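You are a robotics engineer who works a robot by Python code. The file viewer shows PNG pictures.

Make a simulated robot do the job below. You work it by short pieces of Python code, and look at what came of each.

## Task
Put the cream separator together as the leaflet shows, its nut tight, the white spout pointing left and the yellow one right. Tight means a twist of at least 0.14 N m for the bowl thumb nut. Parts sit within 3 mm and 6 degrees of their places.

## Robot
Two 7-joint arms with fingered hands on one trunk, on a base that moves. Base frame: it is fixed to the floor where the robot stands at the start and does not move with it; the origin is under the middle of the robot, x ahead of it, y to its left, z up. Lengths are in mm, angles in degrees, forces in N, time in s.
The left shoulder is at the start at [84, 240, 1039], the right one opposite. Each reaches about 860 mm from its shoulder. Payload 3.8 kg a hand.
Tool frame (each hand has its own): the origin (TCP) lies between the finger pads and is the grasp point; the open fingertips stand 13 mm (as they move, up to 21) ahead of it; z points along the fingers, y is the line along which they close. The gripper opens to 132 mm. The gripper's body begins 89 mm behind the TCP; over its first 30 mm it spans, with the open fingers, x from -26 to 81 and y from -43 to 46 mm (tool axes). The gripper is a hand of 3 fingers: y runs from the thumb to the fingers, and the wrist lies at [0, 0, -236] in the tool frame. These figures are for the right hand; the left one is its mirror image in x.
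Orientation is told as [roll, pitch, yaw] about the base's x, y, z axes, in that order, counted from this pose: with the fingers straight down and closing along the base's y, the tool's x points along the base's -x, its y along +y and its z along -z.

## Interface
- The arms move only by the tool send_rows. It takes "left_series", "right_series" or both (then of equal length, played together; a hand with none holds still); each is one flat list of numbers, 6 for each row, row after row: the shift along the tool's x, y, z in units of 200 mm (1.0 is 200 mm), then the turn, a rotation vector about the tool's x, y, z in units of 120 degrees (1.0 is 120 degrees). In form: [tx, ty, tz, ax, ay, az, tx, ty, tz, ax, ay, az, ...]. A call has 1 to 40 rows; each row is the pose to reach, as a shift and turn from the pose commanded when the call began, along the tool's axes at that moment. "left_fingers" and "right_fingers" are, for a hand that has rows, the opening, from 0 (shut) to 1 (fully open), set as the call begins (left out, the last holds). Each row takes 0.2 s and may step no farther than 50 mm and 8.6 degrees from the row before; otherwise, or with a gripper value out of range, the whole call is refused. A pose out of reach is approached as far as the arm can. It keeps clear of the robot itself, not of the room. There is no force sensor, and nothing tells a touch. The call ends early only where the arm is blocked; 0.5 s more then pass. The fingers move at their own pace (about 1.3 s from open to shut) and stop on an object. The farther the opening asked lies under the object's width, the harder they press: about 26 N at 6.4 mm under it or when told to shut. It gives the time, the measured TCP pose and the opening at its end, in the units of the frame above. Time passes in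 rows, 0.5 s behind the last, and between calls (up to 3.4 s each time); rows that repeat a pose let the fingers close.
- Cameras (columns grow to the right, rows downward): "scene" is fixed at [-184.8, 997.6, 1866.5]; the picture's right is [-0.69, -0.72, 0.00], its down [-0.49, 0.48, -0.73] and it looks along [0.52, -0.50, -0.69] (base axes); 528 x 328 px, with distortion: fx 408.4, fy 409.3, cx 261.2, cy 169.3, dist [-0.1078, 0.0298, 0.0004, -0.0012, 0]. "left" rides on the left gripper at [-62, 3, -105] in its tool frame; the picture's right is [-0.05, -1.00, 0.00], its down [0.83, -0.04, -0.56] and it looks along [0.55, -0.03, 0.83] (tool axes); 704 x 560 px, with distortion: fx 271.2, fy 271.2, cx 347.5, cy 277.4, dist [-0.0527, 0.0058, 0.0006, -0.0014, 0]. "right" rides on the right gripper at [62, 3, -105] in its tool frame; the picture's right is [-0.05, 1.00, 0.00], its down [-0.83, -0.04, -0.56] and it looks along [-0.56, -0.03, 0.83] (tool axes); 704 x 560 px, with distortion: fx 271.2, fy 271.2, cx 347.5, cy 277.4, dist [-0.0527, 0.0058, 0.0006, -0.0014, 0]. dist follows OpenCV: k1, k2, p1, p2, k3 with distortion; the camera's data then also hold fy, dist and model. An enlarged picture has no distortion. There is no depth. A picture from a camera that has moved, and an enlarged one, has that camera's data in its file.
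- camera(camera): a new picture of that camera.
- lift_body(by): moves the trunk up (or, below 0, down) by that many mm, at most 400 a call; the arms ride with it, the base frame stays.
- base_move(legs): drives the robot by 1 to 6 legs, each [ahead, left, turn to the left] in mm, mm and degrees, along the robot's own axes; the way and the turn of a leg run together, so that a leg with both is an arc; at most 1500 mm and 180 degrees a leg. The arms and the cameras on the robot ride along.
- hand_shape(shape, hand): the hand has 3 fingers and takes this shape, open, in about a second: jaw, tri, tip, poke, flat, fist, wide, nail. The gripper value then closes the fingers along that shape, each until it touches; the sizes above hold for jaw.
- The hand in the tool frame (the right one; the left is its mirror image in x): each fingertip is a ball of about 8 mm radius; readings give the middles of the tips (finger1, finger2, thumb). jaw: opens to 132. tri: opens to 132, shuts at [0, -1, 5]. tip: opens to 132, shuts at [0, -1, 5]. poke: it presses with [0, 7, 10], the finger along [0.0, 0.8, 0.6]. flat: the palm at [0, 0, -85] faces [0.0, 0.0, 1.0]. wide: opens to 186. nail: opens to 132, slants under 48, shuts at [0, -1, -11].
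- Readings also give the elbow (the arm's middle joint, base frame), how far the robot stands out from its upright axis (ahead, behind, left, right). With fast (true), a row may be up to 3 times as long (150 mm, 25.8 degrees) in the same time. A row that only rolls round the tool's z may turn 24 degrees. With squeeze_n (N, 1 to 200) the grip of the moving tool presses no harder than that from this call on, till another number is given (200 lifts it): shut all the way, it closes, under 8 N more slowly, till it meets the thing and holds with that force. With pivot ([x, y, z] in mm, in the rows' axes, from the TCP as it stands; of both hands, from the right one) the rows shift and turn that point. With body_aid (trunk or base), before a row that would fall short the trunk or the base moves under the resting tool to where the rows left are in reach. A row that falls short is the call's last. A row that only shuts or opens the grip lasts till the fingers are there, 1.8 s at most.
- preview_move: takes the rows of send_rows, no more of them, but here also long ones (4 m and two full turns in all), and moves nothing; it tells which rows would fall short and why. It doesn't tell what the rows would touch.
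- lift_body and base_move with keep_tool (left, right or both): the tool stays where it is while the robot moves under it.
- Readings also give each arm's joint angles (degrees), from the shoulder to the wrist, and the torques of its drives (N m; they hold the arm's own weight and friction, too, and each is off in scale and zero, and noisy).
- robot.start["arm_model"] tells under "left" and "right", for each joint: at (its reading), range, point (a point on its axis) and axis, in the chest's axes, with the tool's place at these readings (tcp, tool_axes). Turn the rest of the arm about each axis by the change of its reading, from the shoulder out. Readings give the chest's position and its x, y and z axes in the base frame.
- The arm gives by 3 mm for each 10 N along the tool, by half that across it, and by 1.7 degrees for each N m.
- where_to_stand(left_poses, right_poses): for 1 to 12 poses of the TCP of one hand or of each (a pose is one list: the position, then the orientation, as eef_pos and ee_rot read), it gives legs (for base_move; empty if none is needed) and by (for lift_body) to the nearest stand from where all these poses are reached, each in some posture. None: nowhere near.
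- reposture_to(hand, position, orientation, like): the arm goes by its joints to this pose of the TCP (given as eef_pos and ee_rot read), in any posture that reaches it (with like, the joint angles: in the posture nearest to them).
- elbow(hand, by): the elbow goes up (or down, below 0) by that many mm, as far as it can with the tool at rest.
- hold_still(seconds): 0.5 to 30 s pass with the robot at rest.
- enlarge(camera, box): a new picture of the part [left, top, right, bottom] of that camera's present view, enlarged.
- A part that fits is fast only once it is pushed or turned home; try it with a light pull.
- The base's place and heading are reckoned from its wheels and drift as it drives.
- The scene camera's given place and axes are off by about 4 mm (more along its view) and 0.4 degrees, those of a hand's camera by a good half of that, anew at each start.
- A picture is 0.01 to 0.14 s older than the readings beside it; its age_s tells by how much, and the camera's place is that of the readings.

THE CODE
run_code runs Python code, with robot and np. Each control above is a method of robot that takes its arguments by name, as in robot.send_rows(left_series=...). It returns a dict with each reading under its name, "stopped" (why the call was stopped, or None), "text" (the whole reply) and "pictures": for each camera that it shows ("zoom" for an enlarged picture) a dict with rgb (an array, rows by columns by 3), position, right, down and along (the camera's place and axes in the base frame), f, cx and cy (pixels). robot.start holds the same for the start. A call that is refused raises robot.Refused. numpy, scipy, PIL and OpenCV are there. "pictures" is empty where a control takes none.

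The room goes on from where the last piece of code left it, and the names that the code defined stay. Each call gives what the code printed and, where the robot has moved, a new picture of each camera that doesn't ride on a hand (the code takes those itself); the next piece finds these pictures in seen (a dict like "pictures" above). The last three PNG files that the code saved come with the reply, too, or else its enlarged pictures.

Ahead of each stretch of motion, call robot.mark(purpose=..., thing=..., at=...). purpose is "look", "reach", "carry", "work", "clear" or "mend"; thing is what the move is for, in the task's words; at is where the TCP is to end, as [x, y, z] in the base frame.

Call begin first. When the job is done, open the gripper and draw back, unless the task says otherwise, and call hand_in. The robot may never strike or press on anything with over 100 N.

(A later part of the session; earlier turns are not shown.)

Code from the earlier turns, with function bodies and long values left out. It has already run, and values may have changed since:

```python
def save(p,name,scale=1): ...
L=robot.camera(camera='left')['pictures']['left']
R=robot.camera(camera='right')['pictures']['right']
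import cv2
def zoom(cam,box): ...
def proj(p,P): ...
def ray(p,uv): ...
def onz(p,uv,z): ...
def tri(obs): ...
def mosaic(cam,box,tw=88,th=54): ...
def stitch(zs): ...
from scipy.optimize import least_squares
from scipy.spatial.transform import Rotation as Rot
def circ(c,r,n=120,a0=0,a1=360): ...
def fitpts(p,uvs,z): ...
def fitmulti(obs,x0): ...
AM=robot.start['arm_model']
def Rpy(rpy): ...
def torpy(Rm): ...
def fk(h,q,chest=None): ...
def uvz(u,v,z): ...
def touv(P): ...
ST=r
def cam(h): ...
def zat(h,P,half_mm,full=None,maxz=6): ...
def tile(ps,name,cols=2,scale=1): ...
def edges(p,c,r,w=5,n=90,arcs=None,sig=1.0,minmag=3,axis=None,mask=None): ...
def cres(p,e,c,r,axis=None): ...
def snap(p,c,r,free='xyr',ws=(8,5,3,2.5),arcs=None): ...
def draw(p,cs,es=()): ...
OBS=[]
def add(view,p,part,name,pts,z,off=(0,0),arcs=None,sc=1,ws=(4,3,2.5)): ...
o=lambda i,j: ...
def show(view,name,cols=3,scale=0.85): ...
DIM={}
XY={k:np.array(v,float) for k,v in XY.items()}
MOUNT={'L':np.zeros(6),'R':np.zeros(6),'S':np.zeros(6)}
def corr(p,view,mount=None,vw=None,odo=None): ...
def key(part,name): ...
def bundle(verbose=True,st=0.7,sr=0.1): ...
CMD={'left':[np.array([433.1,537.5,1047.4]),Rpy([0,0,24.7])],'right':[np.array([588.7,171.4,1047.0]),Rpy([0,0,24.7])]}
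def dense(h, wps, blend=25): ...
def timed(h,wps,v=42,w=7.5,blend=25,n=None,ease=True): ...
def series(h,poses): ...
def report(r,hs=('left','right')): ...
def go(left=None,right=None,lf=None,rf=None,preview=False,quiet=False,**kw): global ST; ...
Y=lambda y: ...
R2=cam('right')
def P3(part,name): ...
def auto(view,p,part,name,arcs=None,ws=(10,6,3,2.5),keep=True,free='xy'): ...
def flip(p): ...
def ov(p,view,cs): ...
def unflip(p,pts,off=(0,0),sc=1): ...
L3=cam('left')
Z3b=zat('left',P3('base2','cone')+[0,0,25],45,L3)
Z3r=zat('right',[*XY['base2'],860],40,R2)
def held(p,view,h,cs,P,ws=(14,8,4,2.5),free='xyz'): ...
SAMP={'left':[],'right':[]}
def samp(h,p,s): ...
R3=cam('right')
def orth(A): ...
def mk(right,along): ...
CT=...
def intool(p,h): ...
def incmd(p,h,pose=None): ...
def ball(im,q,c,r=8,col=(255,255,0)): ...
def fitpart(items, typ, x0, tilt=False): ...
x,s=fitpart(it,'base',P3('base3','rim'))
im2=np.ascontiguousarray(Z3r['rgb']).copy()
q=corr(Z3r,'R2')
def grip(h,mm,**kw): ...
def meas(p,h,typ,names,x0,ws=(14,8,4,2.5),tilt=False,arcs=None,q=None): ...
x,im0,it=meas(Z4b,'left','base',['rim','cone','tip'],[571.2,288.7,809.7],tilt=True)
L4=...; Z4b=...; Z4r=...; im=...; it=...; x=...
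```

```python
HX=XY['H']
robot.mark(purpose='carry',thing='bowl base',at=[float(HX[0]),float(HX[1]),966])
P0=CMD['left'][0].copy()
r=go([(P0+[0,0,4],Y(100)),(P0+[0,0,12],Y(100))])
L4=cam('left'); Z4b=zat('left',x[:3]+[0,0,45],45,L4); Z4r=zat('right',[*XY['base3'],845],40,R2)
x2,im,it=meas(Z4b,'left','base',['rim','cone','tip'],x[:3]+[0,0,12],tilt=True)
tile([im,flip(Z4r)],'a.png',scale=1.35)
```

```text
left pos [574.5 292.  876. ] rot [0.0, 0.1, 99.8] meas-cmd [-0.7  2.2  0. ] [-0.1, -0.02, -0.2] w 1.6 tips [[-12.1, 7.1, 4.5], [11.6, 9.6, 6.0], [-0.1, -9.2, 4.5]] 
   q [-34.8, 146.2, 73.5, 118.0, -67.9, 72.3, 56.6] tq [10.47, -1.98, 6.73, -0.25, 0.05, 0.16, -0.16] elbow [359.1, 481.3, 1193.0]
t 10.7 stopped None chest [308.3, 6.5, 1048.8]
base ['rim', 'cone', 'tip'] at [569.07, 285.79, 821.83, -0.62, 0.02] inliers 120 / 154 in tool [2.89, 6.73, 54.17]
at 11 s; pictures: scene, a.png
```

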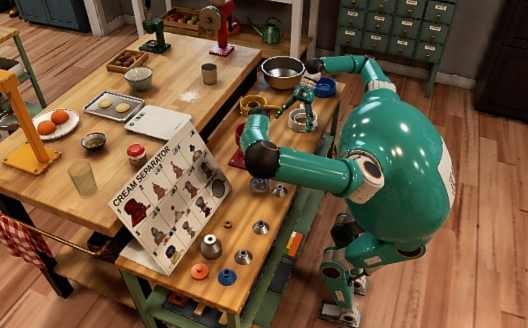

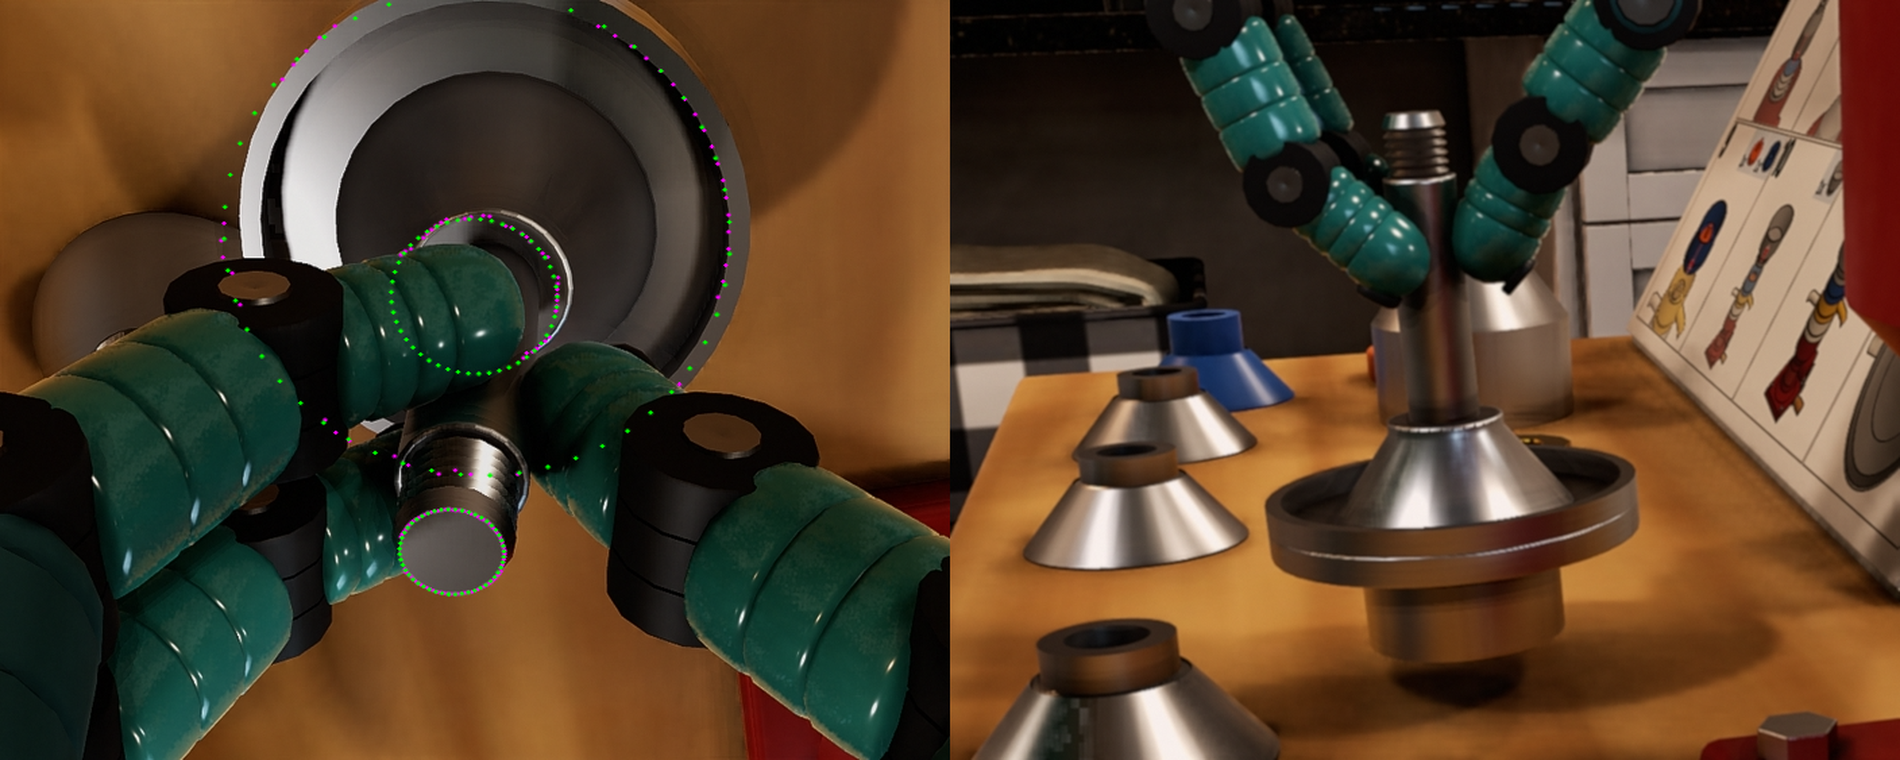

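```python
def meas(p,h,typ,names,x0,ws=(20,12,7,4,2.5,2.5),tilt=False,arcs=None,q=None,fixz=False,quiet=False):
    q=incmd(p,h) if q is None else q; x=np.array(list(x0)[:3]+((list(x0)[3:5] or [0,0]) if tilt else []),float); z0=DIM[typ+'.'+names[0]][0]
    def AX(x): return Rot.from_rotvec(np.radians([x[3],x[4],0])).as_matrix() if tilt else np.eye(3)
    def C(x,n): return x[:3]+AX(x)@np.array([0,0,DIM[typ+'.'+n][0]-z0])
    for k,w in enumerate(ws):
        it=[(q,n,edges(q,C(x,n),DIM[typ+'.'+n][1],w,axis=AX(x),arcs=arcs.get(n) if isinstance(arcs,dict) else arcs)) for n in names]
        idx=[i for i in range(len(x)) if not(i==2 and (k<2 or fixz))]
        def f(y):
            xx=x.copy(); xx[idx]=y
            return np.concatenate([cres(q,e,C(xx,n),DIM[typ+'.'+n][1],axis=AX(xx)) for _,n,e in it if len(e)])
        best=None; rng=np.random.default_rng(0)
        for tr in range(12 if k<2 else 1):
            s=least_squares(f,x[idx]+(rng.normal(size=len(idx))*w/14 if tr else 0),loss='cauchy',f_scale=max(0.5,w/20))
            if best is None or s.cost<best.cost: best=s
        s=best; x[idx]=s.x
    im=draw(q,[],[i[2] for i in it])
    for n in names:
        for uv in proj(q,C(x,n)+(circ([0,0,0],DIM[typ+'.'+n][1],48))@AX(x).T): cv2.circle(im,(int(uv[0]*16),int(uv[1]*16)),16,(0,255,0),-1,cv2.LINE_AA,4)
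    if not quiet: print(typ,names,'at',np.round(x,2).tolist(),'inliers',int((np.abs(s.fun)<1).sum()),'/',len(s.fun),'in tool',np.round(CMD[h][1].T@(x[:3]-CMD[h][0]),2).tolist())
    return x,im,it
Z4b=zat('left',x[:3]+[0,0,35],52,L4)
x2,im,it=meas(Z4b,'left','base',['rim','cone','tip'],[570.6,288,822.5,0.5,-1.5],tilt=True)
x3,im2,it=meas(Z4r,'right','base',['rim'],x2,tilt=True,ws=(5,4,2.5),q=corr(Z4r,'R2'))
tile([im,flip(im2)],'a.png',scale=1.35)
```

```text
base ['rim', 'cone', 'tip'] at [571.02, 288.35, 822.55, 1.0, -1.55] inliers 182 / 196 in tool [0.7, 4.37, 53.45]
base ['rim'] at [568.59, 303.03, 818.49, 0.68, -1.08] inliers 53 / 67 in tool [-215.53, 58.77, 254.62]
at 11 s; pictures: a.png
```

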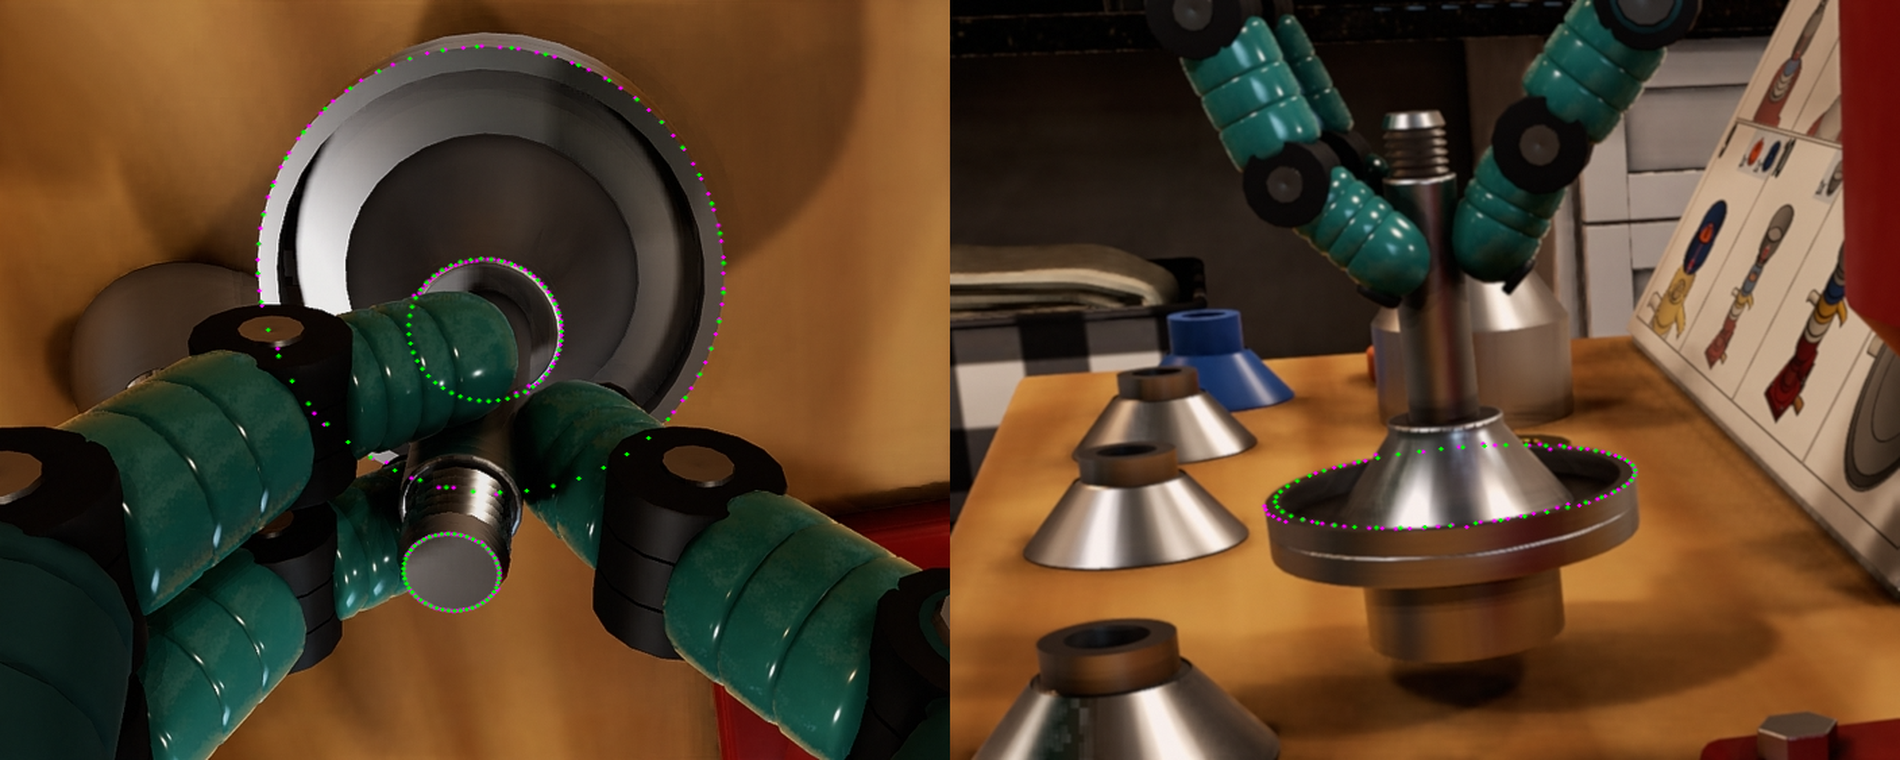

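```python
def hold(h,x):
    A=Rot.from_rotvec(np.radians([x[3],x[4],0])).as_matrix() if len(x)>3 else np.eye(3)
    return CMD[h][1].T@(np.array(x[:3])-CMD[h][0]), CMD[h][1].T@A[:,2]
def posefor(g,P,yaw):
    # hand pose that puts the held part's reference point at P with its axis plumb
    A=Y(yaw); a=A@g[1]; v=np.cross(a,[0,0,1.]); A=Rot.from_rotvec(v/max(np.linalg.norm(v),1e-9)*np.arcsin(np.linalg.norm(v))).as_matrix()@A
    return np.array(P,float)-A@g[0],A
def partnow(h,g):
    P=CMD[h][0]+CMD[h][1]@g[0]; a=CMD[h][1]@g[1]; return np.array([*P,np.degrees(-a[1]),np.degrees(a[0])])
g=hold('left',x2)
w=[posefor(g,[580,282,960],100),posefor(g,[*HX,1005],100)]
pl=timed('left',w,v=36,blend=50); go(pl,preview=True)
print(np.array([p[0] for p in pl]))
```

```text
11 rows: left hand would fall short: row 5, 6, 7, 8, 9, 10, 11 (row 5: joint 2 at its end (1 is at the shoulder); short by 32.0 mm and 1.0 degrees; another posture of the arm reaches the last pose; with body_aid the robot looks for a place from which the rows are in reach)
left fingertips at the last pose, as now bent (base frame): [[723.0, 202.0, 1055.0], [724.0, 178.0, 1053.0], [741.0, 193.0, 1054.0]]
[[ 576.2  289.3  889.2]
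 [ 578.2  288.2  915.6]
 [ 580.7  286.9  948.7]
 [ 584.8  284.6  981.4]
 [ 599.4  275.5 1009.3]
 [ 623.8  260.  1025. ]
 [ 650.8  242.7 1033.3]
 [ 677.8  225.4 1041.7]
 [ 704.8  208.1 1050. ]
 [ 722.9  196.5 1055.5]
 [ 731.9  190.8 1058.3]]
at 11 s; pictures: scene
```

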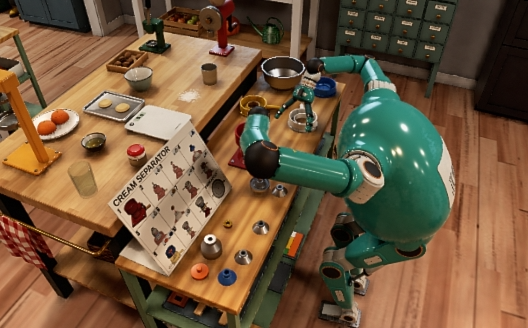

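```python
def chest(s=None):
    s=s or ST; return np.array(s['chest position']),orth(np.array(s['chest axes']).T)
def ik(h,P,A,q0,ch=None,elb=None):
    ch=ch or chest()
    def f(q):
        p,a,pts=fk(h,q,ch); o=[p-P,np.degrees(Rot.from_matrix(a@A.T).as_rotvec())*3]
        o.append((pts[3]-elb)*0.02 if elb is not None else (q-q0)*0.003); return np.concatenate(o)
    s=least_squares(f,q0); return s.x,np.linalg.norm(s.fun[:6])
def family(h,P,A,q0,ch=None,step=10,n=12):
    ch=ch or chest(); q,_=ik(h,P,A,np.array(q0,float),ch); p,a,pts=fk(h,q,ch); sh=pts[1]; wr=pts[5]; ax=(wr-sh)/np.linalg.norm(wr-sh); out=[]
    for sg in (-1,1):
        qq=q.copy()
        for k in range(0 if sg==1 else 1,n):
            e=sh+Rot.from_rotvec(ax*np.radians(sg*k*step)).apply(pts[3]-sh); qq,err=ik(h,P,A,qq,ch,e)
            rg=np.array(AM[h]['range']); m=np.minimum(qq-rg[:,0],rg[:,1]-qq)
            out.append((sg*k*step,qq.copy(),fk(h,qq,ch)[2][3],m[:6].min(),int(m[:6].argmin())+1,err))
    for o in sorted(out,key=lambda o:o[0]): 
        if o[3]>-12: print(o[0],np.round(o[1]).astype(int).tolist(),'elbow uvz',touv(o[2]).round(),'margin',round(o[3]),'j',o[4],'err',round(o[5],1))
q0=ST['left_joint angles']
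print('now'); family('left',*CMD['left'],q0)
print('lifted'); family('left',*pl[4],q0)
print('over housing'); family('left',*pl[-1],q0)
```

```text
now
-30 [-76, 150, 122, 118, -85, 98, 63] elbow uvz [ 549.  311. 1068.] margin -10 j 1 err 0.0
-20 [-64, 147, 107, 118, -80, 89, 62] elbow uvz [ 543.  313. 1110.] margin 0 j 2 err 0.0
-10 [-49, 145, 90, 118, -74, 81, 60] elbow uvz [ 535.  307. 1153.] margin 2 j 2 err 0.0
0 [-35, 146, 74, 118, -68, 72, 57] elbow uvz [ 524.  293. 1193.] margin 1 j 2 err 0.0
10 [-22, 150, 59, 118, -61, 64, 53] elbow uvz [ 512.  273. 1229.] margin -3 j 2 err 0.0
20 [-12, 155, 46, 119, -53, 57, 47] elbow uvz [ 499.  246. 1261.] margin -8 j 2 err 0.0
lifted
-30 [-58, 156, 125, 102, -71, 112, 62] elbow uvz [ 568.  266. 1129.] margin -9 j 2 err 0.0
-20 [-49, 152, 112, 101, -66, 104, 58] elbow uvz [ 553.  273. 1163.] margin -5 j 2 err 0.0
-10 [-37, 150, 97, 101, -60, 97, 55] elbow uvz [ 535.  273. 1197.] margin -3 j 2 err 0.0
0 [-25, 150, 82, 101, -53, 90, 50] elbow uvz [ 516.  267. 1230.] margin -3 j 2 err 0.0
10 [-14, 152, 67, 101, -46, 84, 45] elbow uvz [ 496.  254. 1260.] margin -5 j 2 err 0.0
20 [-4, 156, 54, 102, -39, 79, 39] elbow uvz [ 476.  235. 1286.] margin -9 j 2 err 0.0
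over housing
at 11 s; pictures: none, as the robot has not moved
```

```python
qa=np.array(q0)+[180,0,-180,0,0,0,0]; qa[1]=180-q0[1]
print('now, other branch'); family('left',*CMD['left'],qa,n=8)
print('over housing, other branch'); family('left',*pl[-1],qa,n=8)
def sim(h,qs,qe,n=9):
    for t in np.linspace(0,1,n):
        p,a,pts=fk(h,np.array(qs)*(1-t)+np.array(qe)*t,chest()); print(round(t,2),touv(p).round(),'tilt',round(np.degrees(np.arccos(-a[2,2]))),'elbow',touv(pts[3]).round())
qe,_=ik('left',*pl[-1],qa); qs,_=ik('left',*pl[3],np.array(q0)); print(qs,qe); sim('left',qs,qe)
```

```text
now, other branch
-60 [85, 51, -30, 126, -91, 122, 71] elbow uvz [591. 279. 954.] margin -7 j 6 err 0.0
-50 [91, 58, -39, 126, -87, 113, 71] elbow uvz [589. 301. 996.] margin 2 j 6 err 0.0
-40 [99, 64, -50, 126, -84, 104, 70] elbow uvz [ 584.  315. 1040.] margin 11 j 6 err 0.0
-30 [109, 69, -63, 127, -81, 94, 69] elbow uvz [ 577.  321. 1085.] margin 17 j 4 err 0.0
-20 [121, 72, -78, 127, -77, 85, 67] elbow uvz [ 568.  320. 1130.] margin 17 j 4 err 0.0
-10 [135, 72, -95, 127, -74, 77, 65] elbow uvz [ 558.  311. 1174.] margin 17 j 4 err 0.0
0 [148, 71, -111, 127, -70, 68, 62] elbow uvz [ 548.  295. 1215.] margin 17 j 4 err 0.0
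10 [159, 66, -125, 126, -65, 59, 58] elbow uvz [ 536.  272. 1253.] margin 11 j 1 err 0.0
20 [168, 61, -137, 126, -59, 51, 53] elbow uvz [ 524.  243. 1287.] margin 2 j 1 err 0.0
30 [174, 54, -146, 126, -50, 44, 45] elbow uvz [ 512.  208. 1314.] margin -4 j 1 err 0.0
40 [179, 46, -154, 125, -39, 37, 35] elbow uvz [ 499.  169. 1335.] margin -9 j 1 err 0.0
over housing, other branch
-50 [128, 30, -47, 70, -87, 122, 58] elbow uvz [ 643.  106. 1136.] margin -7 j 6 err 0.0
-40 [133, 34, -56, 71, -79, 116, 57] elbow uvz [ 636.  117. 1160.] margin -1 j 6 err 0.0
-30 [138, 37, -66, 71, -72, 111, 55] elbow uvz [ 627.  125. 1184.] margin 4 j 6 err 0.0
-20 [143, 39, -76, 71, -65, 105, 53] elbow uvz [ 616.  129. 1209.] margin 10 j 6 err 0.0
-10 [148, 39, -86, 71, -58, 100, 50] elbow uvz [ 603.  128. 1232.] margin 15 j 6 err 0.0
0 [154, 39, -96, 71, -51, 95, 47] elbow uvz [ 588.  124. 1255.] margin 16 j 1 err 0.0
10 [159, 38, -107, 71, -44, 90, 43] elbow uvz [ 573.  115. 1275.] margin 11 j 1 err 0.0
20 [165, 36, -117, 71, -36, 87, 38] elbow uvz [ 556.  103. 1293.] margin 5 j 1 err 0.0
30 [169, 33, -126, 71, -28, 83, 33] elbow uvz [ 540.   87. 1308.] margin 1 j 1 err 0.0
40 [173, 30, -136, 70, -19, 81, 27] elbow uvz [ 524.   68. 1319.] margin -3 j 1 err 0.0
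50 [177, 25, -145, 70, -10, 80, 21] elbow uvz [ 509.   46. 1327.] margin -7 j 1 err 0.0
60 [180, 20, -153, 70, -1, 79, 15] elbow uvz [ 495.   23. 1330.] margin -10 j 1 err 0.0
[-26.7 147.   80.3 107.5 -55.8  86.6  51.6] [154.   39.3 -96.4  71.  -51.   94.8  46.8]
0.0 [650.  22. 981.] tilt 2 elbow [ 511.  284. 1221.]
0.12 [ 689.  136. 1046.] tilt 8 elbow [ 435.  342. 1235.]
0.25 [ 696.  229. 1070.] tilt 18 elbow [ 384.  394. 1196.]
0.38 [ 708.  266. 1047.] tilt 29 elbow [ 382.  425. 1129.]
0.5 [ 739.  229. 1012.] tilt 40 elbow [ 432.  423. 1069.]
0.62 [770. 131. 996.] tilt 45 elbow [ 512.  383. 1050.]
0.75 [ 774.   13. 1004.] tilt 40 elbow [ 585.  310. 1084.]
0.88 [ 757.  -79. 1023.] tilt 25 elbow [ 617.  218. 1162.]
1.0 [ 746. -123. 1058.] tilt 2 elbow [ 588.  124. 1255.]
at 11 s; pictures: none, as the robot has not moved
```

```python
ch=chest(); A0=pl[-1][1]
def path(qs,qe,n=11):
    return [fk('left',qs*(1-t)+qe*t,ch) for t in np.linspace(0,1,n)]
def best_q(P,qinit,ez):
    # posture with the elbow at height ez
    def f(q):
        p,a,pts=fk('left',q,ch); return np.concatenate([p-P,np.degrees(Rot.from_matrix(a@A0.T).as_rotvec())*3,[(pts[3][2]-ez)*0.1]])
    s=least_squares(f,qinit); return s.x,np.linalg.norm(s.fun)
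res=[]
for S in [(580,120,980),(580,170,980),(580,220,980),(540,170,980),(540,220,980),(580,270,980)]:
  for ez in (1120,1170,1220):
    qs,e1=best_q(uvz(*S),np.array(q0,float),ez)
    for E in [(580,220,1000),(580,150,1010),(600,80,1020),(650,0,1040),(740,-120,1058)]:
      for ez2 in (1120,1170,1220,1260):
        qe,e2=best_q(uvz(*E),np.array([140,65,-100,110,-60,85,55.]),ez2)
        if e1>1 or e2>1 or qs[1]>146 or qe[0]>165 or qe[5]>112: continue
        pp=path(qs,qe); T=np.array([touv(p[0]) for p in pp]); tl=max(np.degrees(np.arccos(-p[1][2,2])) for p in pp)
        res.append((round(tl),S,ez,E,ez2,T[:,0].max().round(),T[:,1].max().round(),T[:,2].min().round(),qs.round(),qe.round()))
for S in sorted({r[1] for r in res}):
    for r_ in sorted([r for r in res if r[1]==S],key=lambda r:r[0])[:4]: print(r_)
```

```text
(2, (540, 170, 980), 1170, (580, 220, 1000), 1170, np.float64(580.0), np.float64(220.0), np.float64(980.0), array([ 31., 114.,  30., 133., -51.,  96.,  45.]), array([ 53., 115.,   4., 123., -55., 101.,  32.]))
(2, (540, 170, 980), 1220, (580, 220, 1000), 1170, np.float64(580.0), np.float64(220.0), np.float64(980.0), array([ 52., 126.,   3., 134., -47.,  86.,  37.]), array([ 53., 115.,   4., 123., -55., 101.,  32.]))
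(2, (540, 170, 980), 1220, (580, 220, 1000), 1220, np.float64(580.0), np.float64(220.0), np.float64(980.0), array([ 52., 126.,   3., 134., -47.,  86.,  37.]), array([ 53., 126.,  -4., 123., -50.,  91.,  24.]))
(3, (540, 170, 980), 1170, (580, 220, 1000), 1220, np.float64(580.0), np.float64(220.0), np.float64(980.0), array([ 31., 114.,  30., 133., -51.,  96.,  45.]), array([ 53., 126.,  -4., 123., -50.,  91.,  24.]))
(3, (540, 220, 980), 1120, (580, 220, 1000), 1170, np.float64(580.0), np.float64(220.0), np.float64(980.0), array([  2., 104.,  60., 129., -58., 107.,  40.]), array([ 53., 115.,   4., 123., -55., 101.,  32.]))
(4, (540, 220, 980), 1120, (580, 220, 1000), 1220, np.float64(580.0), np.float64(220.0), np.float64(979.0), array([  2., 104.,  60., 129., -58., 107.,  40.]), array([ 53., 126.,  -4., 123., -50.,  91.,  24.]))
(5, (540, 220, 980), 1120, (580, 150, 1010), 1170, np.float64(580.0), np.float64(220.0), np.float64(975.0), array([  2., 104.,  60., 129., -58., 107.,  40.]), array([135.,  99., -71., 129., -55., 102.,  50.]))
(5, (540, 220, 980), 1170, (580, 220, 1000), 1170, np.float64(580.0), np.float64(220.0), np.float64(967.0), array([-83., 102., 136., 130., -60.,  97.,  34.]), array([ 53., 115.,   4., 123., -55., 101.,  32.]))
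(2, (580, 120, 980), 1220, (580, 220, 1000), 1170, np.float64(584.0), np.float64(220.0), np.float64(980.0), array([  0., 128.,  55., 125., -51.,  87.,  45.]), array([ 53., 115.,   4., 123., -55., 101.,  32.]))
(3, (580, 120, 980), 1220, (580, 220, 1000), 1220, np.float64(585.0), np.float64(220.0), np.float64(980.0), array([  0., 128.,  55., 125., -51.,  87.,  45.]), array([ 53., 126.,  -4., 123., -50.,  91.,  24.]))
(5, (580, 120, 980), 1170, (580, 220, 1000), 1170, np.float64(583.0), np.float64(220.0), np.float64(980.0), array([-41., 125., 100., 125., -59.,  97.,  52.]), array([ 53., 115.,   4., 123., -55., 101.,  32.]))
(5, (580, 120, 980), 1170, (580, 150, 1010), 1170, np.float64(584.0), np.float64(201.0), np.float64(980.0), array([-41., 125., 100., 125., -59.,  97.,  52.]), array([135.,  99., -71., 129., -55., 102.,  50.]))
(2, (580, 170, 980), 1170, (580, 220, 1000), 1170, np.float64(581.0), np.float64(220.0), np.float64(980.0), array([-21., 117.,  77., 124., -58.,  97.,  42.]), array([ 53., 115.,   4., 123., -55., 101.,  32.]))
(2, (580, 170, 980), 1220, (580, 220, 1000), 1170, np.float64(580.0), np.float64(220.0), np.float64(980.0), array([ 29., 125.,  23., 126., -50.,  87.,  35.]), array([ 53., 115.,   4., 123., -55., 101.,  32.]))
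(2, (580, 170, 980), 1220, (580, 220, 1000), 1220, np.float64(582.0), np.float64(220.0), np.float64(980.0), array([ 29., 125.,  23., 126., -50.,  87.,  35.]), array([ 53., 126.,  -4., 123., -50.,  91.,  24.]))
(4, (580, 170, 980), 1170, (580, 220, 1000), 1220, np.float64(583.0), np.float64(220.0), np.float64(979.0), array([-21., 117.,  77., 124., -58.,  97.,  42.]), array([ 53., 126.,  -4., 123., -50.,  91.,  24.]))
(2, (580, 220, 980), 1120, (580, 220, 1000), 1170, np.float64(580.0), np.float64(220.0), np.float64(980.0), array([ 53., 104.,   7., 125., -60., 107.,  38.]), array([ 53., 115.,   4., 123., -55., 101.,  32.]))
(3, (580, 220, 980), 1120, (580, 220, 1000), 1220, np.float64(580.0), np.float64(220.0), np.float64(980.0), array([ 53., 104.,   7., 125., -60., 107.,  38.]), array([ 53., 126.,  -4., 123., -50.,  91.,  24.]))
(3, (580, 220, 980), 1120, (580, 150, 1010), 1170, np.float64(587.0), np.float64(220.0), np.float64(980.0), array([ 53., 104.,   7., 125., -60., 107.,  38.]), array([135.,  99., -71., 129., -55., 102.,  50.]))
(4, (580, 220, 980), 1170, (580, 220, 1000), 1170, np.float64(580.0), np.float64(220.0), np.float64(971.0), array([-121.,  106.,  171.,  125.,  -64.,   98.,   33.]), array([ 53., 115.,   4., 123., -55., 101.,  32.]))
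(2, (580, 270, 980), 1120, (580, 220, 1000), 1170, np.float64(586.0), np.float64(270.0), np.float64(980.0), array([ -6., 104.,  62., 118., -65., 108.,  27.]), array([ 53., 115.,   4., 123., -55., 101.,  32.]))
(4, (580, 270, 980), 1120, (580, 220, 1000), 1220, np.float64(589.0), np.float64(270.0), np.float64(979.0), array([ -6., 104.,  62., 118., -65., 108.,  27.]), array([ 53., 126.,  -4., 123., -50.,  91.,  24.]))
(5, (580, 270, 980), 1120, (580, 150, 1010), 1170, np.float64(595.0), np.float64(270.0), np.float64(973.0), array([ -6., 104.,  62., 118., -65., 108.,  27.]), array([135.,  99., -71., 129., -55., 102.,  50.]))
(6, (580, 270, 980), 1170, (580, 220, 1000), 1170, np.float64(582.0), np.float64(270.0), np.float64(966.0), array([-87., 102., 134., 119., -65.,  98.,  22.]), array([ 53., 115.,   4., 123., -55., 101.,  32.]))
at 11 s; pictures: none, as the robot has not moved
```

```python
w=[(CMD['left'][0]+[0,0,40],A0),(uvz(590,130,985),A0)]
pl1=timed('left',w,v=36,blend=30); r=go(pl1,preview=True)
if 'every row is in reach' in r['text']:
    r=go(pl1)
    ch=chest(); qs=np.array(ST['left_joint angles']); res=[]
    for E in [(590,130,1000),(590,100,1010),(600,80,1020),(620,40,1030),(650,0,1040),(690,-60,1050)]:
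      for ez2 in (1150,1180,1210,1240,1270):
        qe,e2=best_q(uvz(*E),np.array([140,65,-100,110,-60,85,55.]),ez2)
        if e2>1 or not 110<qe[0]<165 or qe[5]>112: continue
        pp=path(qs,qe); T=np.array([touv(p[0]) for p in pp]); tl=max(np.degrees(np.arccos(-p[1][2,2])) for p in pp)
        res.append((round(tl),E,ez2,int(T[:,0].max()),int(T[:,1].max()),int(T[:,2].min()),qe.round().tolist()))
    for r_ in sorted(res,key=lambda r:r[0]): print(r_)
```

```text
7 rows: every row is in reach
left fingertips at the last pose, as now bent (base frame): [[477.0, 370.0, 981.0], [478.0, 346.0, 980.0], [495.0, 361.0, 981.0]]
left pos [485.1 360.2 984. ] rot [1.7, 0.9, 100.0] meas-cmd [-1.   1.5 -1. ] [-0.18, -0.03, -0.01] w 0.2 tips [[-12.5, -0.4, 3.0], [12.3, 11.4, 6.0], [0.8, -5.9, 2.4]] 
   q [-23.8, 124.2, 80.3, 122.2, -56.5, 93.9, 46.7] tq [7.03, 2.05, 6.24, -1.11, 0.02, 0.23, -0.09] elbow [238.2, 518.5, 1187.0]
t 12.5 stopped None chest [308.1, 6.6, 1048.9]
(7, (590, 130, 1000), 1150, 591, 197, 984, [119.0, 92.0, -54.0, 128.0, -57.0, 104.0, 56.0])
(8, (590, 130, 1000), 1180, 595, 195, 984, [141.0, 95.0, -79.0, 129.0, -56.0, 98.0, 52.0])
(11, (590, 100, 1010), 1150, 593, 194, 984, [121.0, 85.0, -52.0, 127.0, -56.0, 106.0, 63.0])
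(11, (590, 100, 1010), 1180, 596, 189, 984, [136.0, 89.0, -70.0, 128.0, -55.0, 100.0, 59.0])
(13, (590, 100, 1010), 1210, 601, 186, 984, [154.0, 90.0, -93.0, 128.0, -54.0, 94.0, 54.0])
(13, (600, 80, 1020), 1150, 603, 196, 984, [122.0, 80.0, -51.0, 124.0, -57.0, 108.0, 66.0])
(14, (600, 80, 1020), 1180, 605, 190, 984, [134.0, 83.0, -67.0, 124.0, -55.0, 102.0, 62.0])
(15, (600, 80, 1020), 1210, 608, 187, 984, [149.0, 85.0, -85.0, 124.0, -53.0, 96.0, 57.0])
(18, (600, 80, 1020), 1240, 611, 184, 984, [164.0, 85.0, -104.0, 124.0, -51.0, 90.0, 53.0])
(18, (620, 40, 1030), 1150, 625, 202, 984, [124.0, 70.0, -51.0, 118.0, -59.0, 110.0, 70.0])
(19, (620, 40, 1030), 1180, 625, 196, 984, [133.0, 74.0, -64.0, 118.0, -57.0, 104.0, 66.0])
(20, (620, 40, 1030), 1210, 626, 191, 984, [144.0, 76.0, -78.0, 118.0, -55.0, 98.0, 62.0])
(22, (620, 40, 1030), 1240, 627, 185, 984, [156.0, 77.0, -93.0, 118.0, -52.0, 92.0, 57.0])
(24, (650, 0, 1040), 1180, 656, 207, 984, [133.0, 64.0, -63.0, 109.0, -60.0, 106.0, 66.0])
(25, (650, 0, 1040), 1210, 654, 199, 984, [142.0, 67.0, -75.0, 109.0, -57.0, 100.0, 63.0])
(27, (650, 0, 1040), 1240, 653, 192, 984, [151.0, 68.0, -88.0, 109.0, -53.0, 94.0, 58.0])
(30, (650, 0, 1040), 1270, 649, 185, 984, [161.0, 67.0, -102.0, 109.0, -49.0, 88.0, 54.0])
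(31, (690, -60, 1050), 1180, 700, 225, 984, [134.0, 51.0, -63.0, 94.0, -66.0, 109.0, 65.0])
(32, (690, -60, 1050), 1210, 696, 215, 984, [141.0, 54.0, -74.0, 94.0, -61.0, 102.0, 61.0])
(34, (690, -60, 1050), 1240, 691, 206, 984, [149.0, 55.0, -86.0, 94.0, -56.0, 96.0, 58.0])
(37, (690, -60, 1050), 1270, 689, 197, 984, [158.0, 55.0, -98.0, 94.0, -50.0, 90.0, 53.0])
at 12 s; pictures: scene
```

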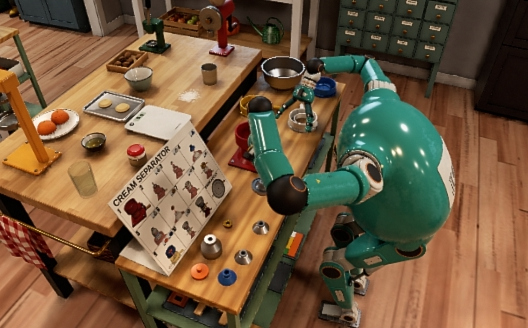

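```python
L5=cam('left'); R5=cam('right'); Z5r=zat('right',[*XY['base3'],870],110,R5); Z5s=zoom('scene',[200,150,320,225])
tile([L5,flip(R5),flip(Z5r),Z5s],'a.png',scale=1.3)
```

```text
at 12 s; pictures: a.png
```

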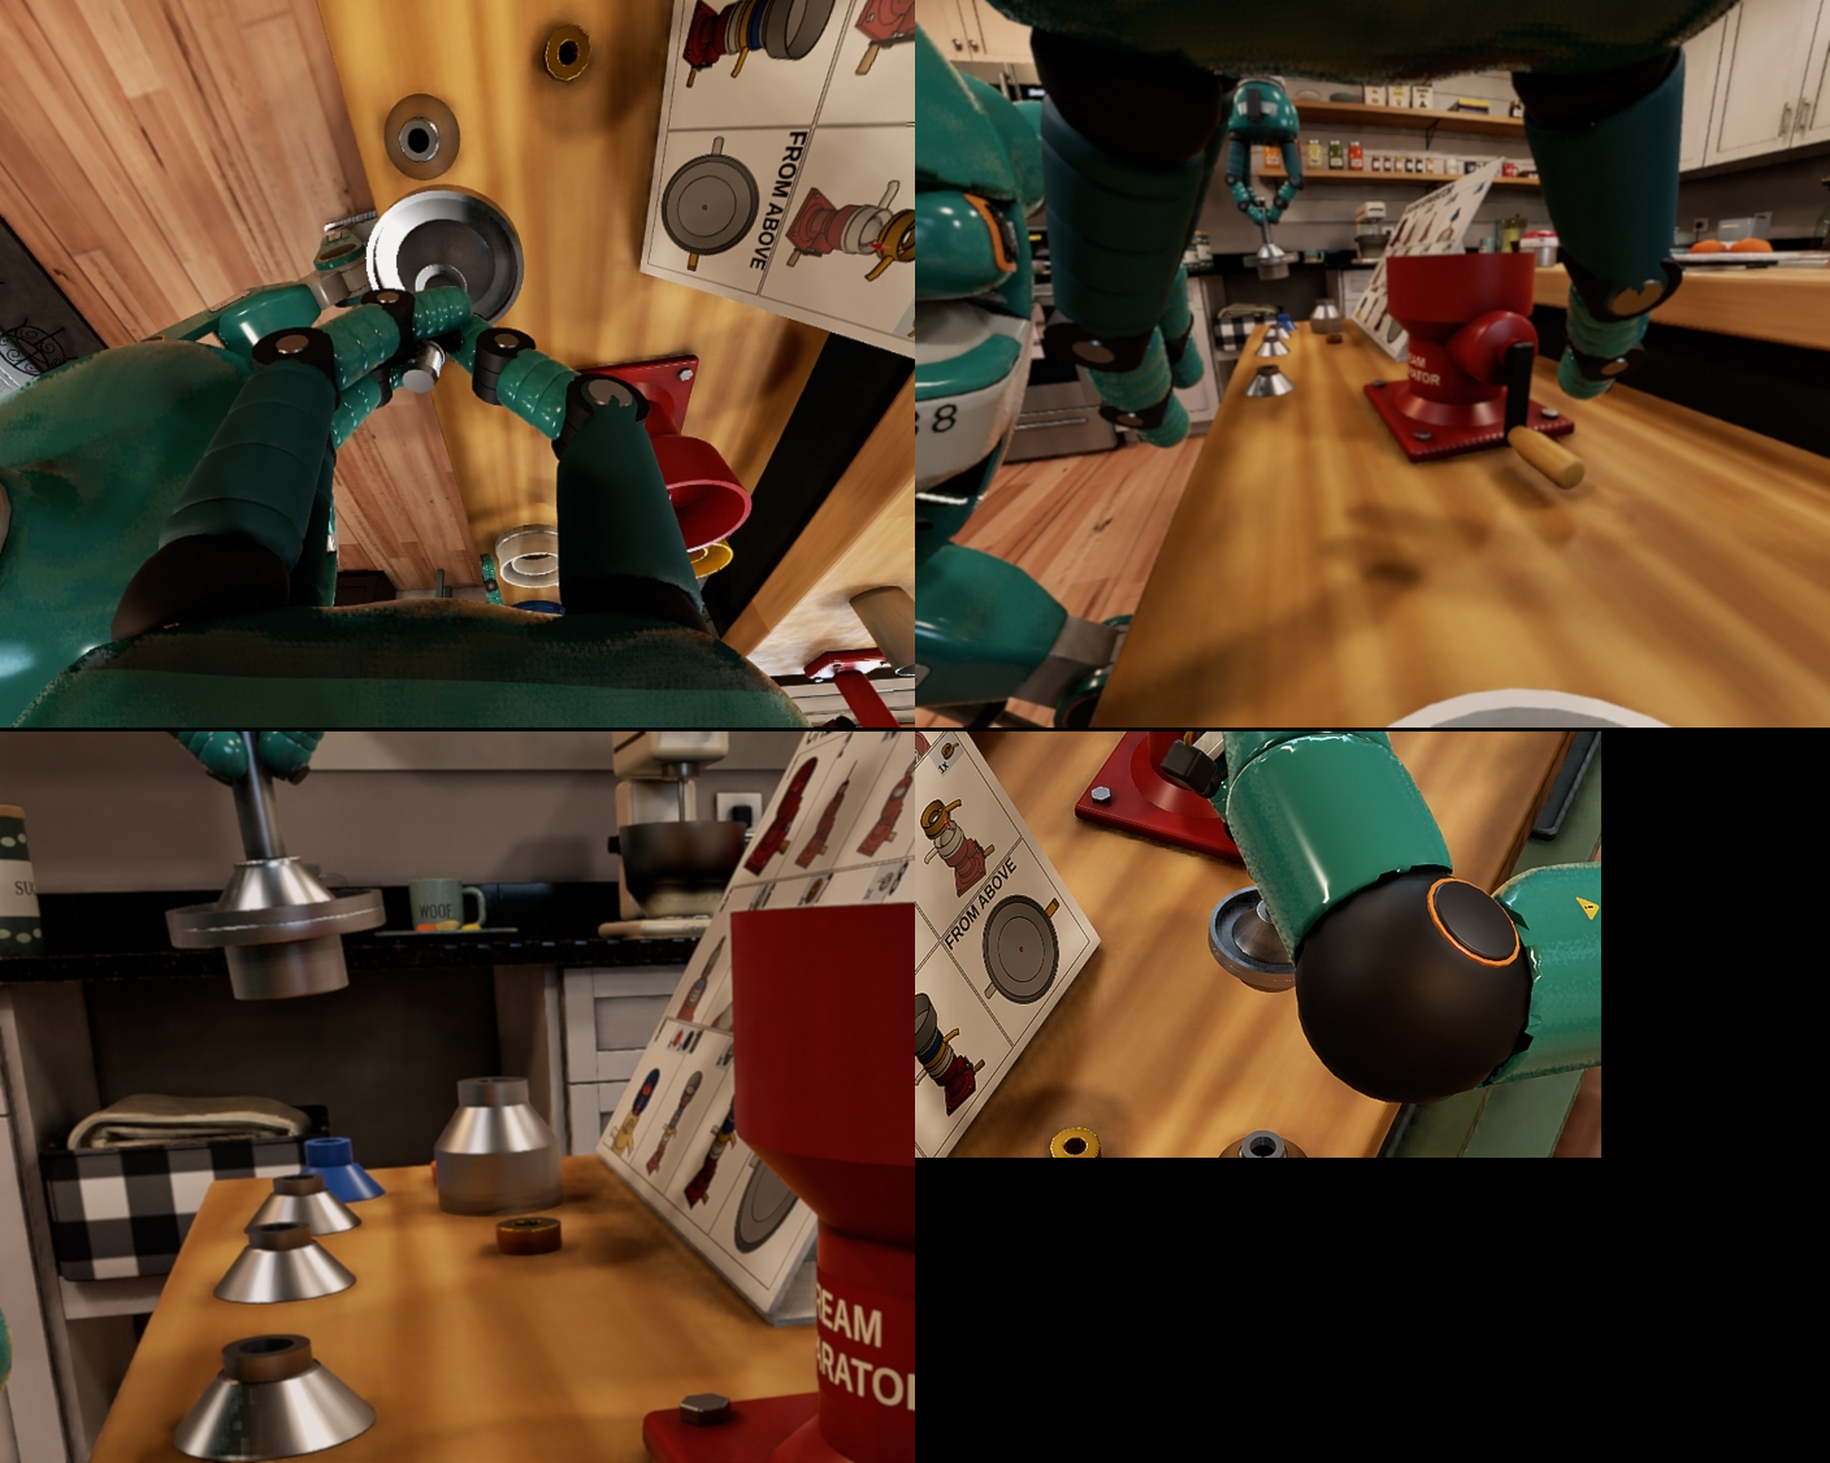

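```python
xg=partnow('left',g); Z5b=zat('left',xg[:3]+[0,0,25],52,L5); Z5t=zat('right',xg[:3]+[0,0,30],40,R5)
x5,im,it=meas(Z5b,'left','base',['rim','cone','tip'],xg+[0,0,0,0.5,-2],tilt=True,ws=(30,18,9,4,2.5,2.5))
q=intool(Z5b,'left')
for t in ST['left_fingertips']: ball(im,q,np.array(t)+[0,1.7,0])
tile([im,flip(Z5t)],'a.png',scale=1.35)
```

```text
base ['rim', 'cone', 'tip'] at [479.68, 361.57, 932.4, 6.5, -1.96] inliers 180 / 189 in tool [-4.57, 4.29, 52.7]
at 12 s; pictures: a.png
```

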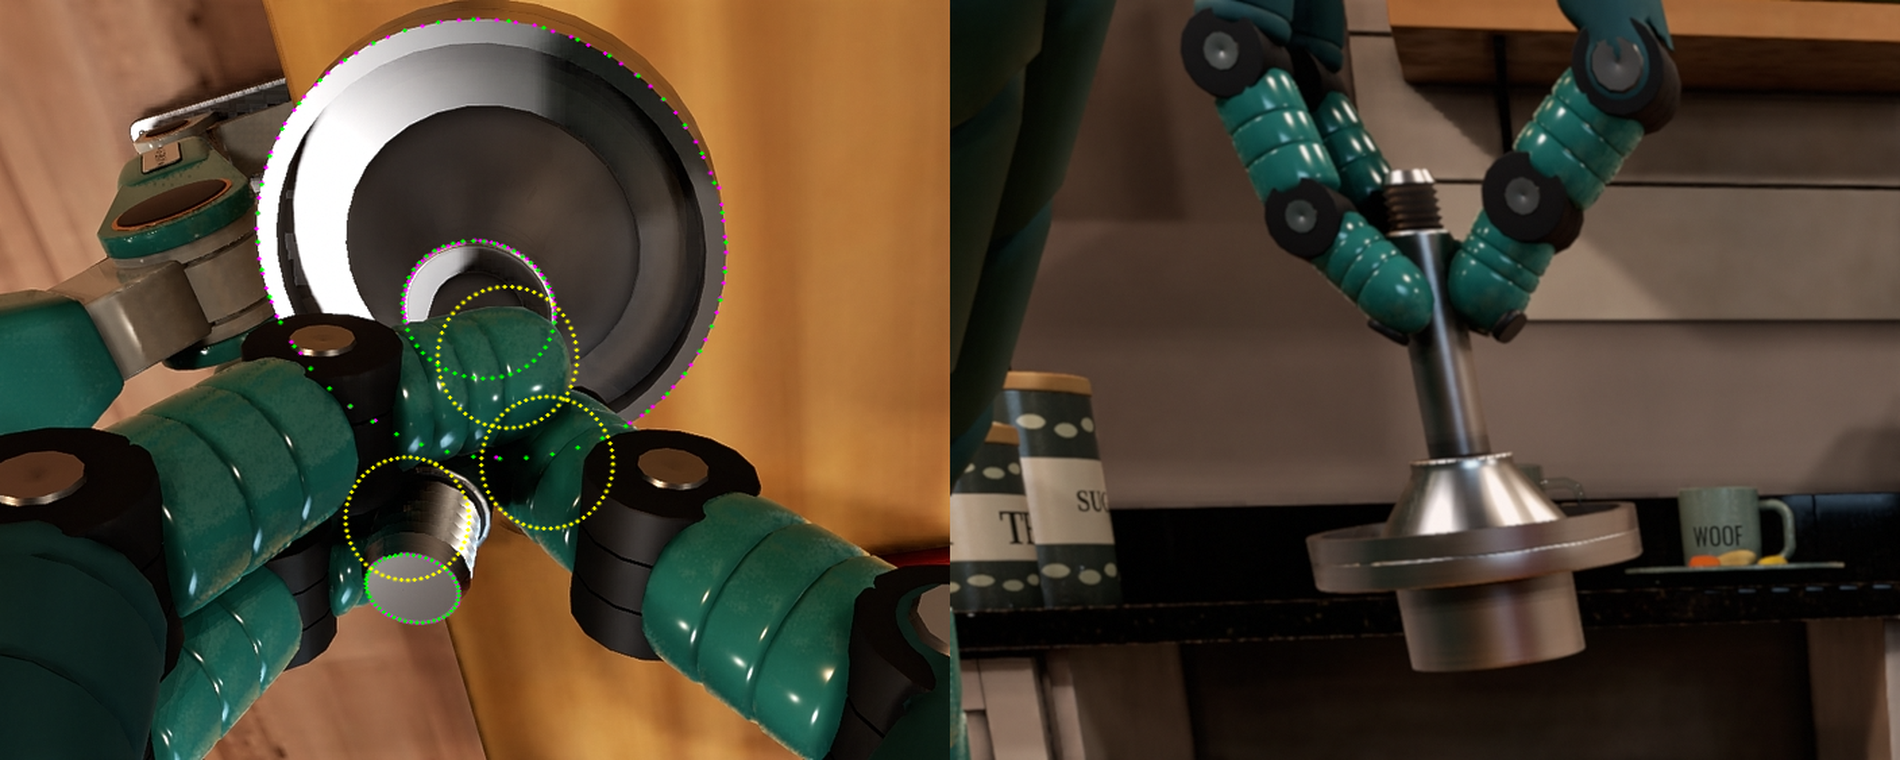

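```python
g=hold('left',x5)
PE,AE=posefor(g,uvz(612,115,950),100); A0=AE
qe,e2=best_q(PE,np.array([130,85,-70,125,-56,100,58.]),1175); print(qe,e2,torpy(AE))
for p,a,pts in path(qs,qe,7): print(touv(p+a@g[0]).round(),'part tilt',round(np.degrees(np.arccos((a@g[1])[2]))),'elbow',touv(pts[3]).round())
robot.mark(purpose='mend',thing='bowl base',at=[float(v) for v in PE])
r=robot.reposture_to(hand='left',position=[float(v) for v in PE],orientation=[float(v) for v in torpy(AE)],like=[float(v) for v in qe]); ST=r
CMD['left']=[PE,AE]; report(r)
L6=cam('left'); xg=partnow('left',g); Z6b=zat('left',xg[:3]+[0,0,25],52,L6); Z6t=zat('right',xg[:3]+[0,0,30],40,R5)
x6,im,it=meas(Z6b,'left','base',['rim','cone','tip'],xg,tilt=True,ws=(30,18,9,4,2.5,2.5))
tile([im,flip(Z6t)],'a.png',scale=1.35)
```

```text
[135.4  90.6 -77.7 119.4 -54.2  97.5  47.3] 1.3264242738186511e-11 [  4.8   6.8 100.3]
[585. 136. 931.] part tilt 7 elbow [ 430.  379. 1187.]
[592. 178. 942.] part tilt 8 elbow [ 393.  396. 1186.]
[596. 196. 942.] part tilt 7 elbow [ 376.  413. 1163.]
[602. 187. 936.] part tilt 7 elbow [ 385.  423. 1136.]
[609. 159. 933.] part tilt 8 elbow [ 417.  419. 1122.]
[612. 129. 937.] part tilt 7 elbow [ 454.  403. 1134.]
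[612. 115. 950.] part tilt 1 elbow [ 479.  377. 1175.]
Traceback (most recent call last):
  File "code34", line 6, in <module>
    r=robot.reposture_to(hand='left',position=[float(v) for v in PE],orientation=[float(v) for v in torpy(AE)],like=[float(v) for v in qe]); ST=r
Refused: it found no way there; nothing moved
at 12 s; pictures: scene
```

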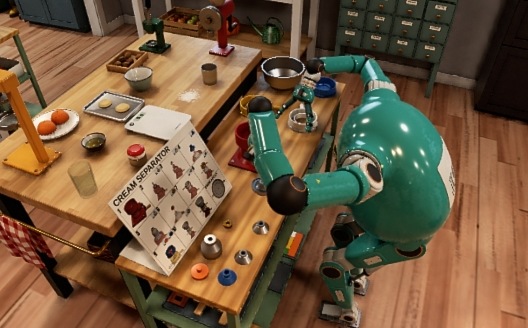

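```python
cands=[]
for E in [(612,115,970),(600,130,960),(590,150,960),(612,115,1000),(630,90,980),(612,160,980)]:
    PE,AE=posefor(g,uvz(*E),100); A0=AE
    for ez in (1160,1190,1130):
        qe,e2=best_q(PE,np.array([130,85,-70,125,-56,100,58.]),ez)
        if e2>1 or not 100<qe[0]<160 or qe[5]>112: continue
        tl=max(np.degrees(np.arccos((a@g[1])[2])) for p,a,pts in path(qs,qe,9))
        if tl<14: cands.append((E,ez,PE,AE,qe,tl))
done=False
for E,ez,PE,AE,qe,tl in cands:
    robot.mark(purpose='mend',thing='bowl base',at=[float(v) for v in PE])
    try:
        r=robot.reposture_to(hand='left',position=[float(v) for v in PE],orientation=[float(v) for v in torpy(AE)],like=[float(v) for v in qe]); done=True; print('went',E,ez,qe,tl); break
    except robot.Refused as e: print(E,ez,qe.round(),round(tl),e)
if done:
    ST=r; CMD['left']=[PE,AE]; report(r)
    L6=cam('left'); xg=partnow('left',g); Z6b=zat('left',xg[:3]+[0,0,25],52,L6); Z6t=zat('right',xg[:3]+[0,0,30],40,R5)
    x6,im,it=meas(Z6b,'left','base',['rim','cone','tip'],xg,tilt=True,ws=(30,18,9,4,2.5,2.5))
    tile([im,flip(Z6t)],'a.png',scale=1.35)
```

```text
(612, 115, 970) 1160 [126.  88. -62. 117. -54. 104.  51.] 8 it found no way there; nothing moved
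(612, 115, 970) 1190 [143.  90. -84. 117. -52.  98.  46.] 9 it found no way there; nothing moved
(612, 115, 970) 1130 [113.  84. -45. 116. -56. 110.  55.] 8 it found no way there; nothing moved
(600, 130, 960) 1160 [126.  93. -65. 120. -53. 102.  48.] 9 it found no way there; nothing moved
(600, 130, 960) 1190 [148.  94. -91. 120. -52.  97.  44.] 9 it found no way there; nothing moved
(600, 130, 960) 1130 [110.  89. -45. 120. -55. 108.  53.] 9 it found no way there; nothing moved
(590, 150, 960) 1160 [127.  97. -66. 121. -53. 103.  45.] 9 it found no way there; nothing moved
(590, 150, 960) 1190 [ 156.   98. -100.  122.  -52.   97.   41.] 9 it found no way there; nothing moved
(590, 150, 960) 1130 [107.  93. -41. 121. -54. 108.  49.] 9 it found no way there; nothing moved
(612, 115, 1000) 1160 [125.  86. -56. 113. -52. 110.  53.] 9 it found no way there; nothing moved
(612, 115, 1000) 1190 [141.  89. -76. 113. -50. 104.  48.] 10 it found no way there; nothing moved
(630, 90, 980) 1160 [126.  82. -61. 112. -55. 106.  53.] 11 it found no way there; nothing moved
(630, 90, 980) 1190 [139.  84. -78. 113. -53. 100.  49.] 12 it found no way there; nothing moved
(630, 90, 980) 1130 [116.  78. -46. 112. -58. 112.  58.] 10 it found no way there; nothing moved
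(612, 160, 980) 1160 [126.  95. -63. 114. -54. 107.  43.] 9 it found no way there; nothing moved
(612, 160, 980) 1190 [151.  96. -93. 115. -52. 102.  38.] 9 it found no way there; nothing moved
at 12 s; pictures: scene
```

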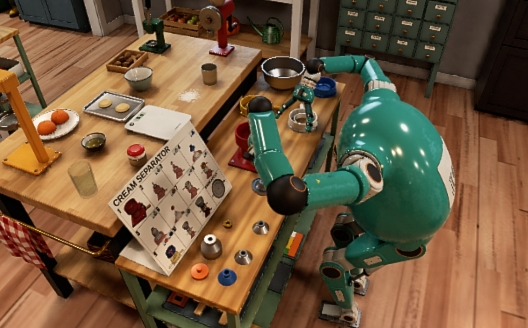

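```python
def q_for(P,A,q1,qinit):
    def f(q):
        p,a,pts=fk('left',q,ch); return np.concatenate([p-P,np.degrees(Rot.from_matrix(a@A.T).as_rotvec())*3,[(q[0]-q1)]])
    s=least_squares(f,qinit); return s.x,np.linalg.norm(s.fun)
# previews by rows: out to the left, then to the housing
for via in [(590,200,950),(560,260,950),(520,200,950),(590,300,950),(540,120,900),(600,200,1010),(560,330,1000)]:
    w=[posefor(g,uvz(*via),100),posefor(g,[*HX,1005],100)]
    pl=timed('left',w,v=36,blend=20); print(via,end=' '); r=robot.preview_move(left_series=series('left',pl)); print(r['text'].split('\n')[0][:260])
```

```text
(590, 200, 950) left hand would fall short: row 8, 9, 10, 11, 12, 13, 14 (row 8: joint 2 at its end (1 is at the shoulder); short by 7.0 mm and 0.0 degrees; another posture of the arm reaches the last pose; with body_aid the robot looks for a place from which the rows are in 
(560, 260, 950) left hand would fall short: row 12, 13, 14, 15, 16, 17, 18 (row 12: joint 2 at its end (1 is at the shoulder); short by 11.0 mm and 0.0 degrees; another posture of the arm reaches the last pose; with body_aid the robot looks for a place from which the rows are
(520, 200, 950) left hand would fall short: row 10, 11, 12, 13, 14, 15, 16 (row 10: joint 2 at its end (1 is at the shoulder); short by 9.0 mm and 0.0 degrees; another posture of the arm reaches the last pose; with body_aid the robot looks for a place from which the rows are 
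(590, 300, 950) left hand would fall short: row 13, 14, 15, 16, 17, 18, 19 (row 13: joint 2 at its end (1 is at the shoulder); short by 9.0 mm and 0.0 degrees; another posture of the arm reaches the last pose; with body_aid the robot looks for a place from which the rows are 
(540, 120, 900) left hand would fall short: row 7, 8, 9, 10, 11, 12, 13 (row 7: joint 2 at its end (1 is at the shoulder); short by 13.0 mm and 0.0 degrees; another posture of the arm reaches the last pose; with body_aid the robot looks for a place from which the rows are in 
(600, 200, 1010) left hand would fall short: row 9, 10, 11, 12, 13, 14, 15 (row 9: joint 2 at its end (1 is at the shoulder); short by 15.0 mm and 0.0 degrees; another posture of the arm reaches the last pose; with body_aid the robot looks for a place from which the rows are i
(560, 330, 1000) left hand would fall short: row 15, 16, 17, 18, 19, 20, 21 (row 15: joint 2 at its end (1 is at the shoulder); short by 7.0 mm and 0.0 degrees; another posture of the arm reaches the last pose; with body_aid the robot looks for a place from which the rows are
at 12 s; pictures: scene
```

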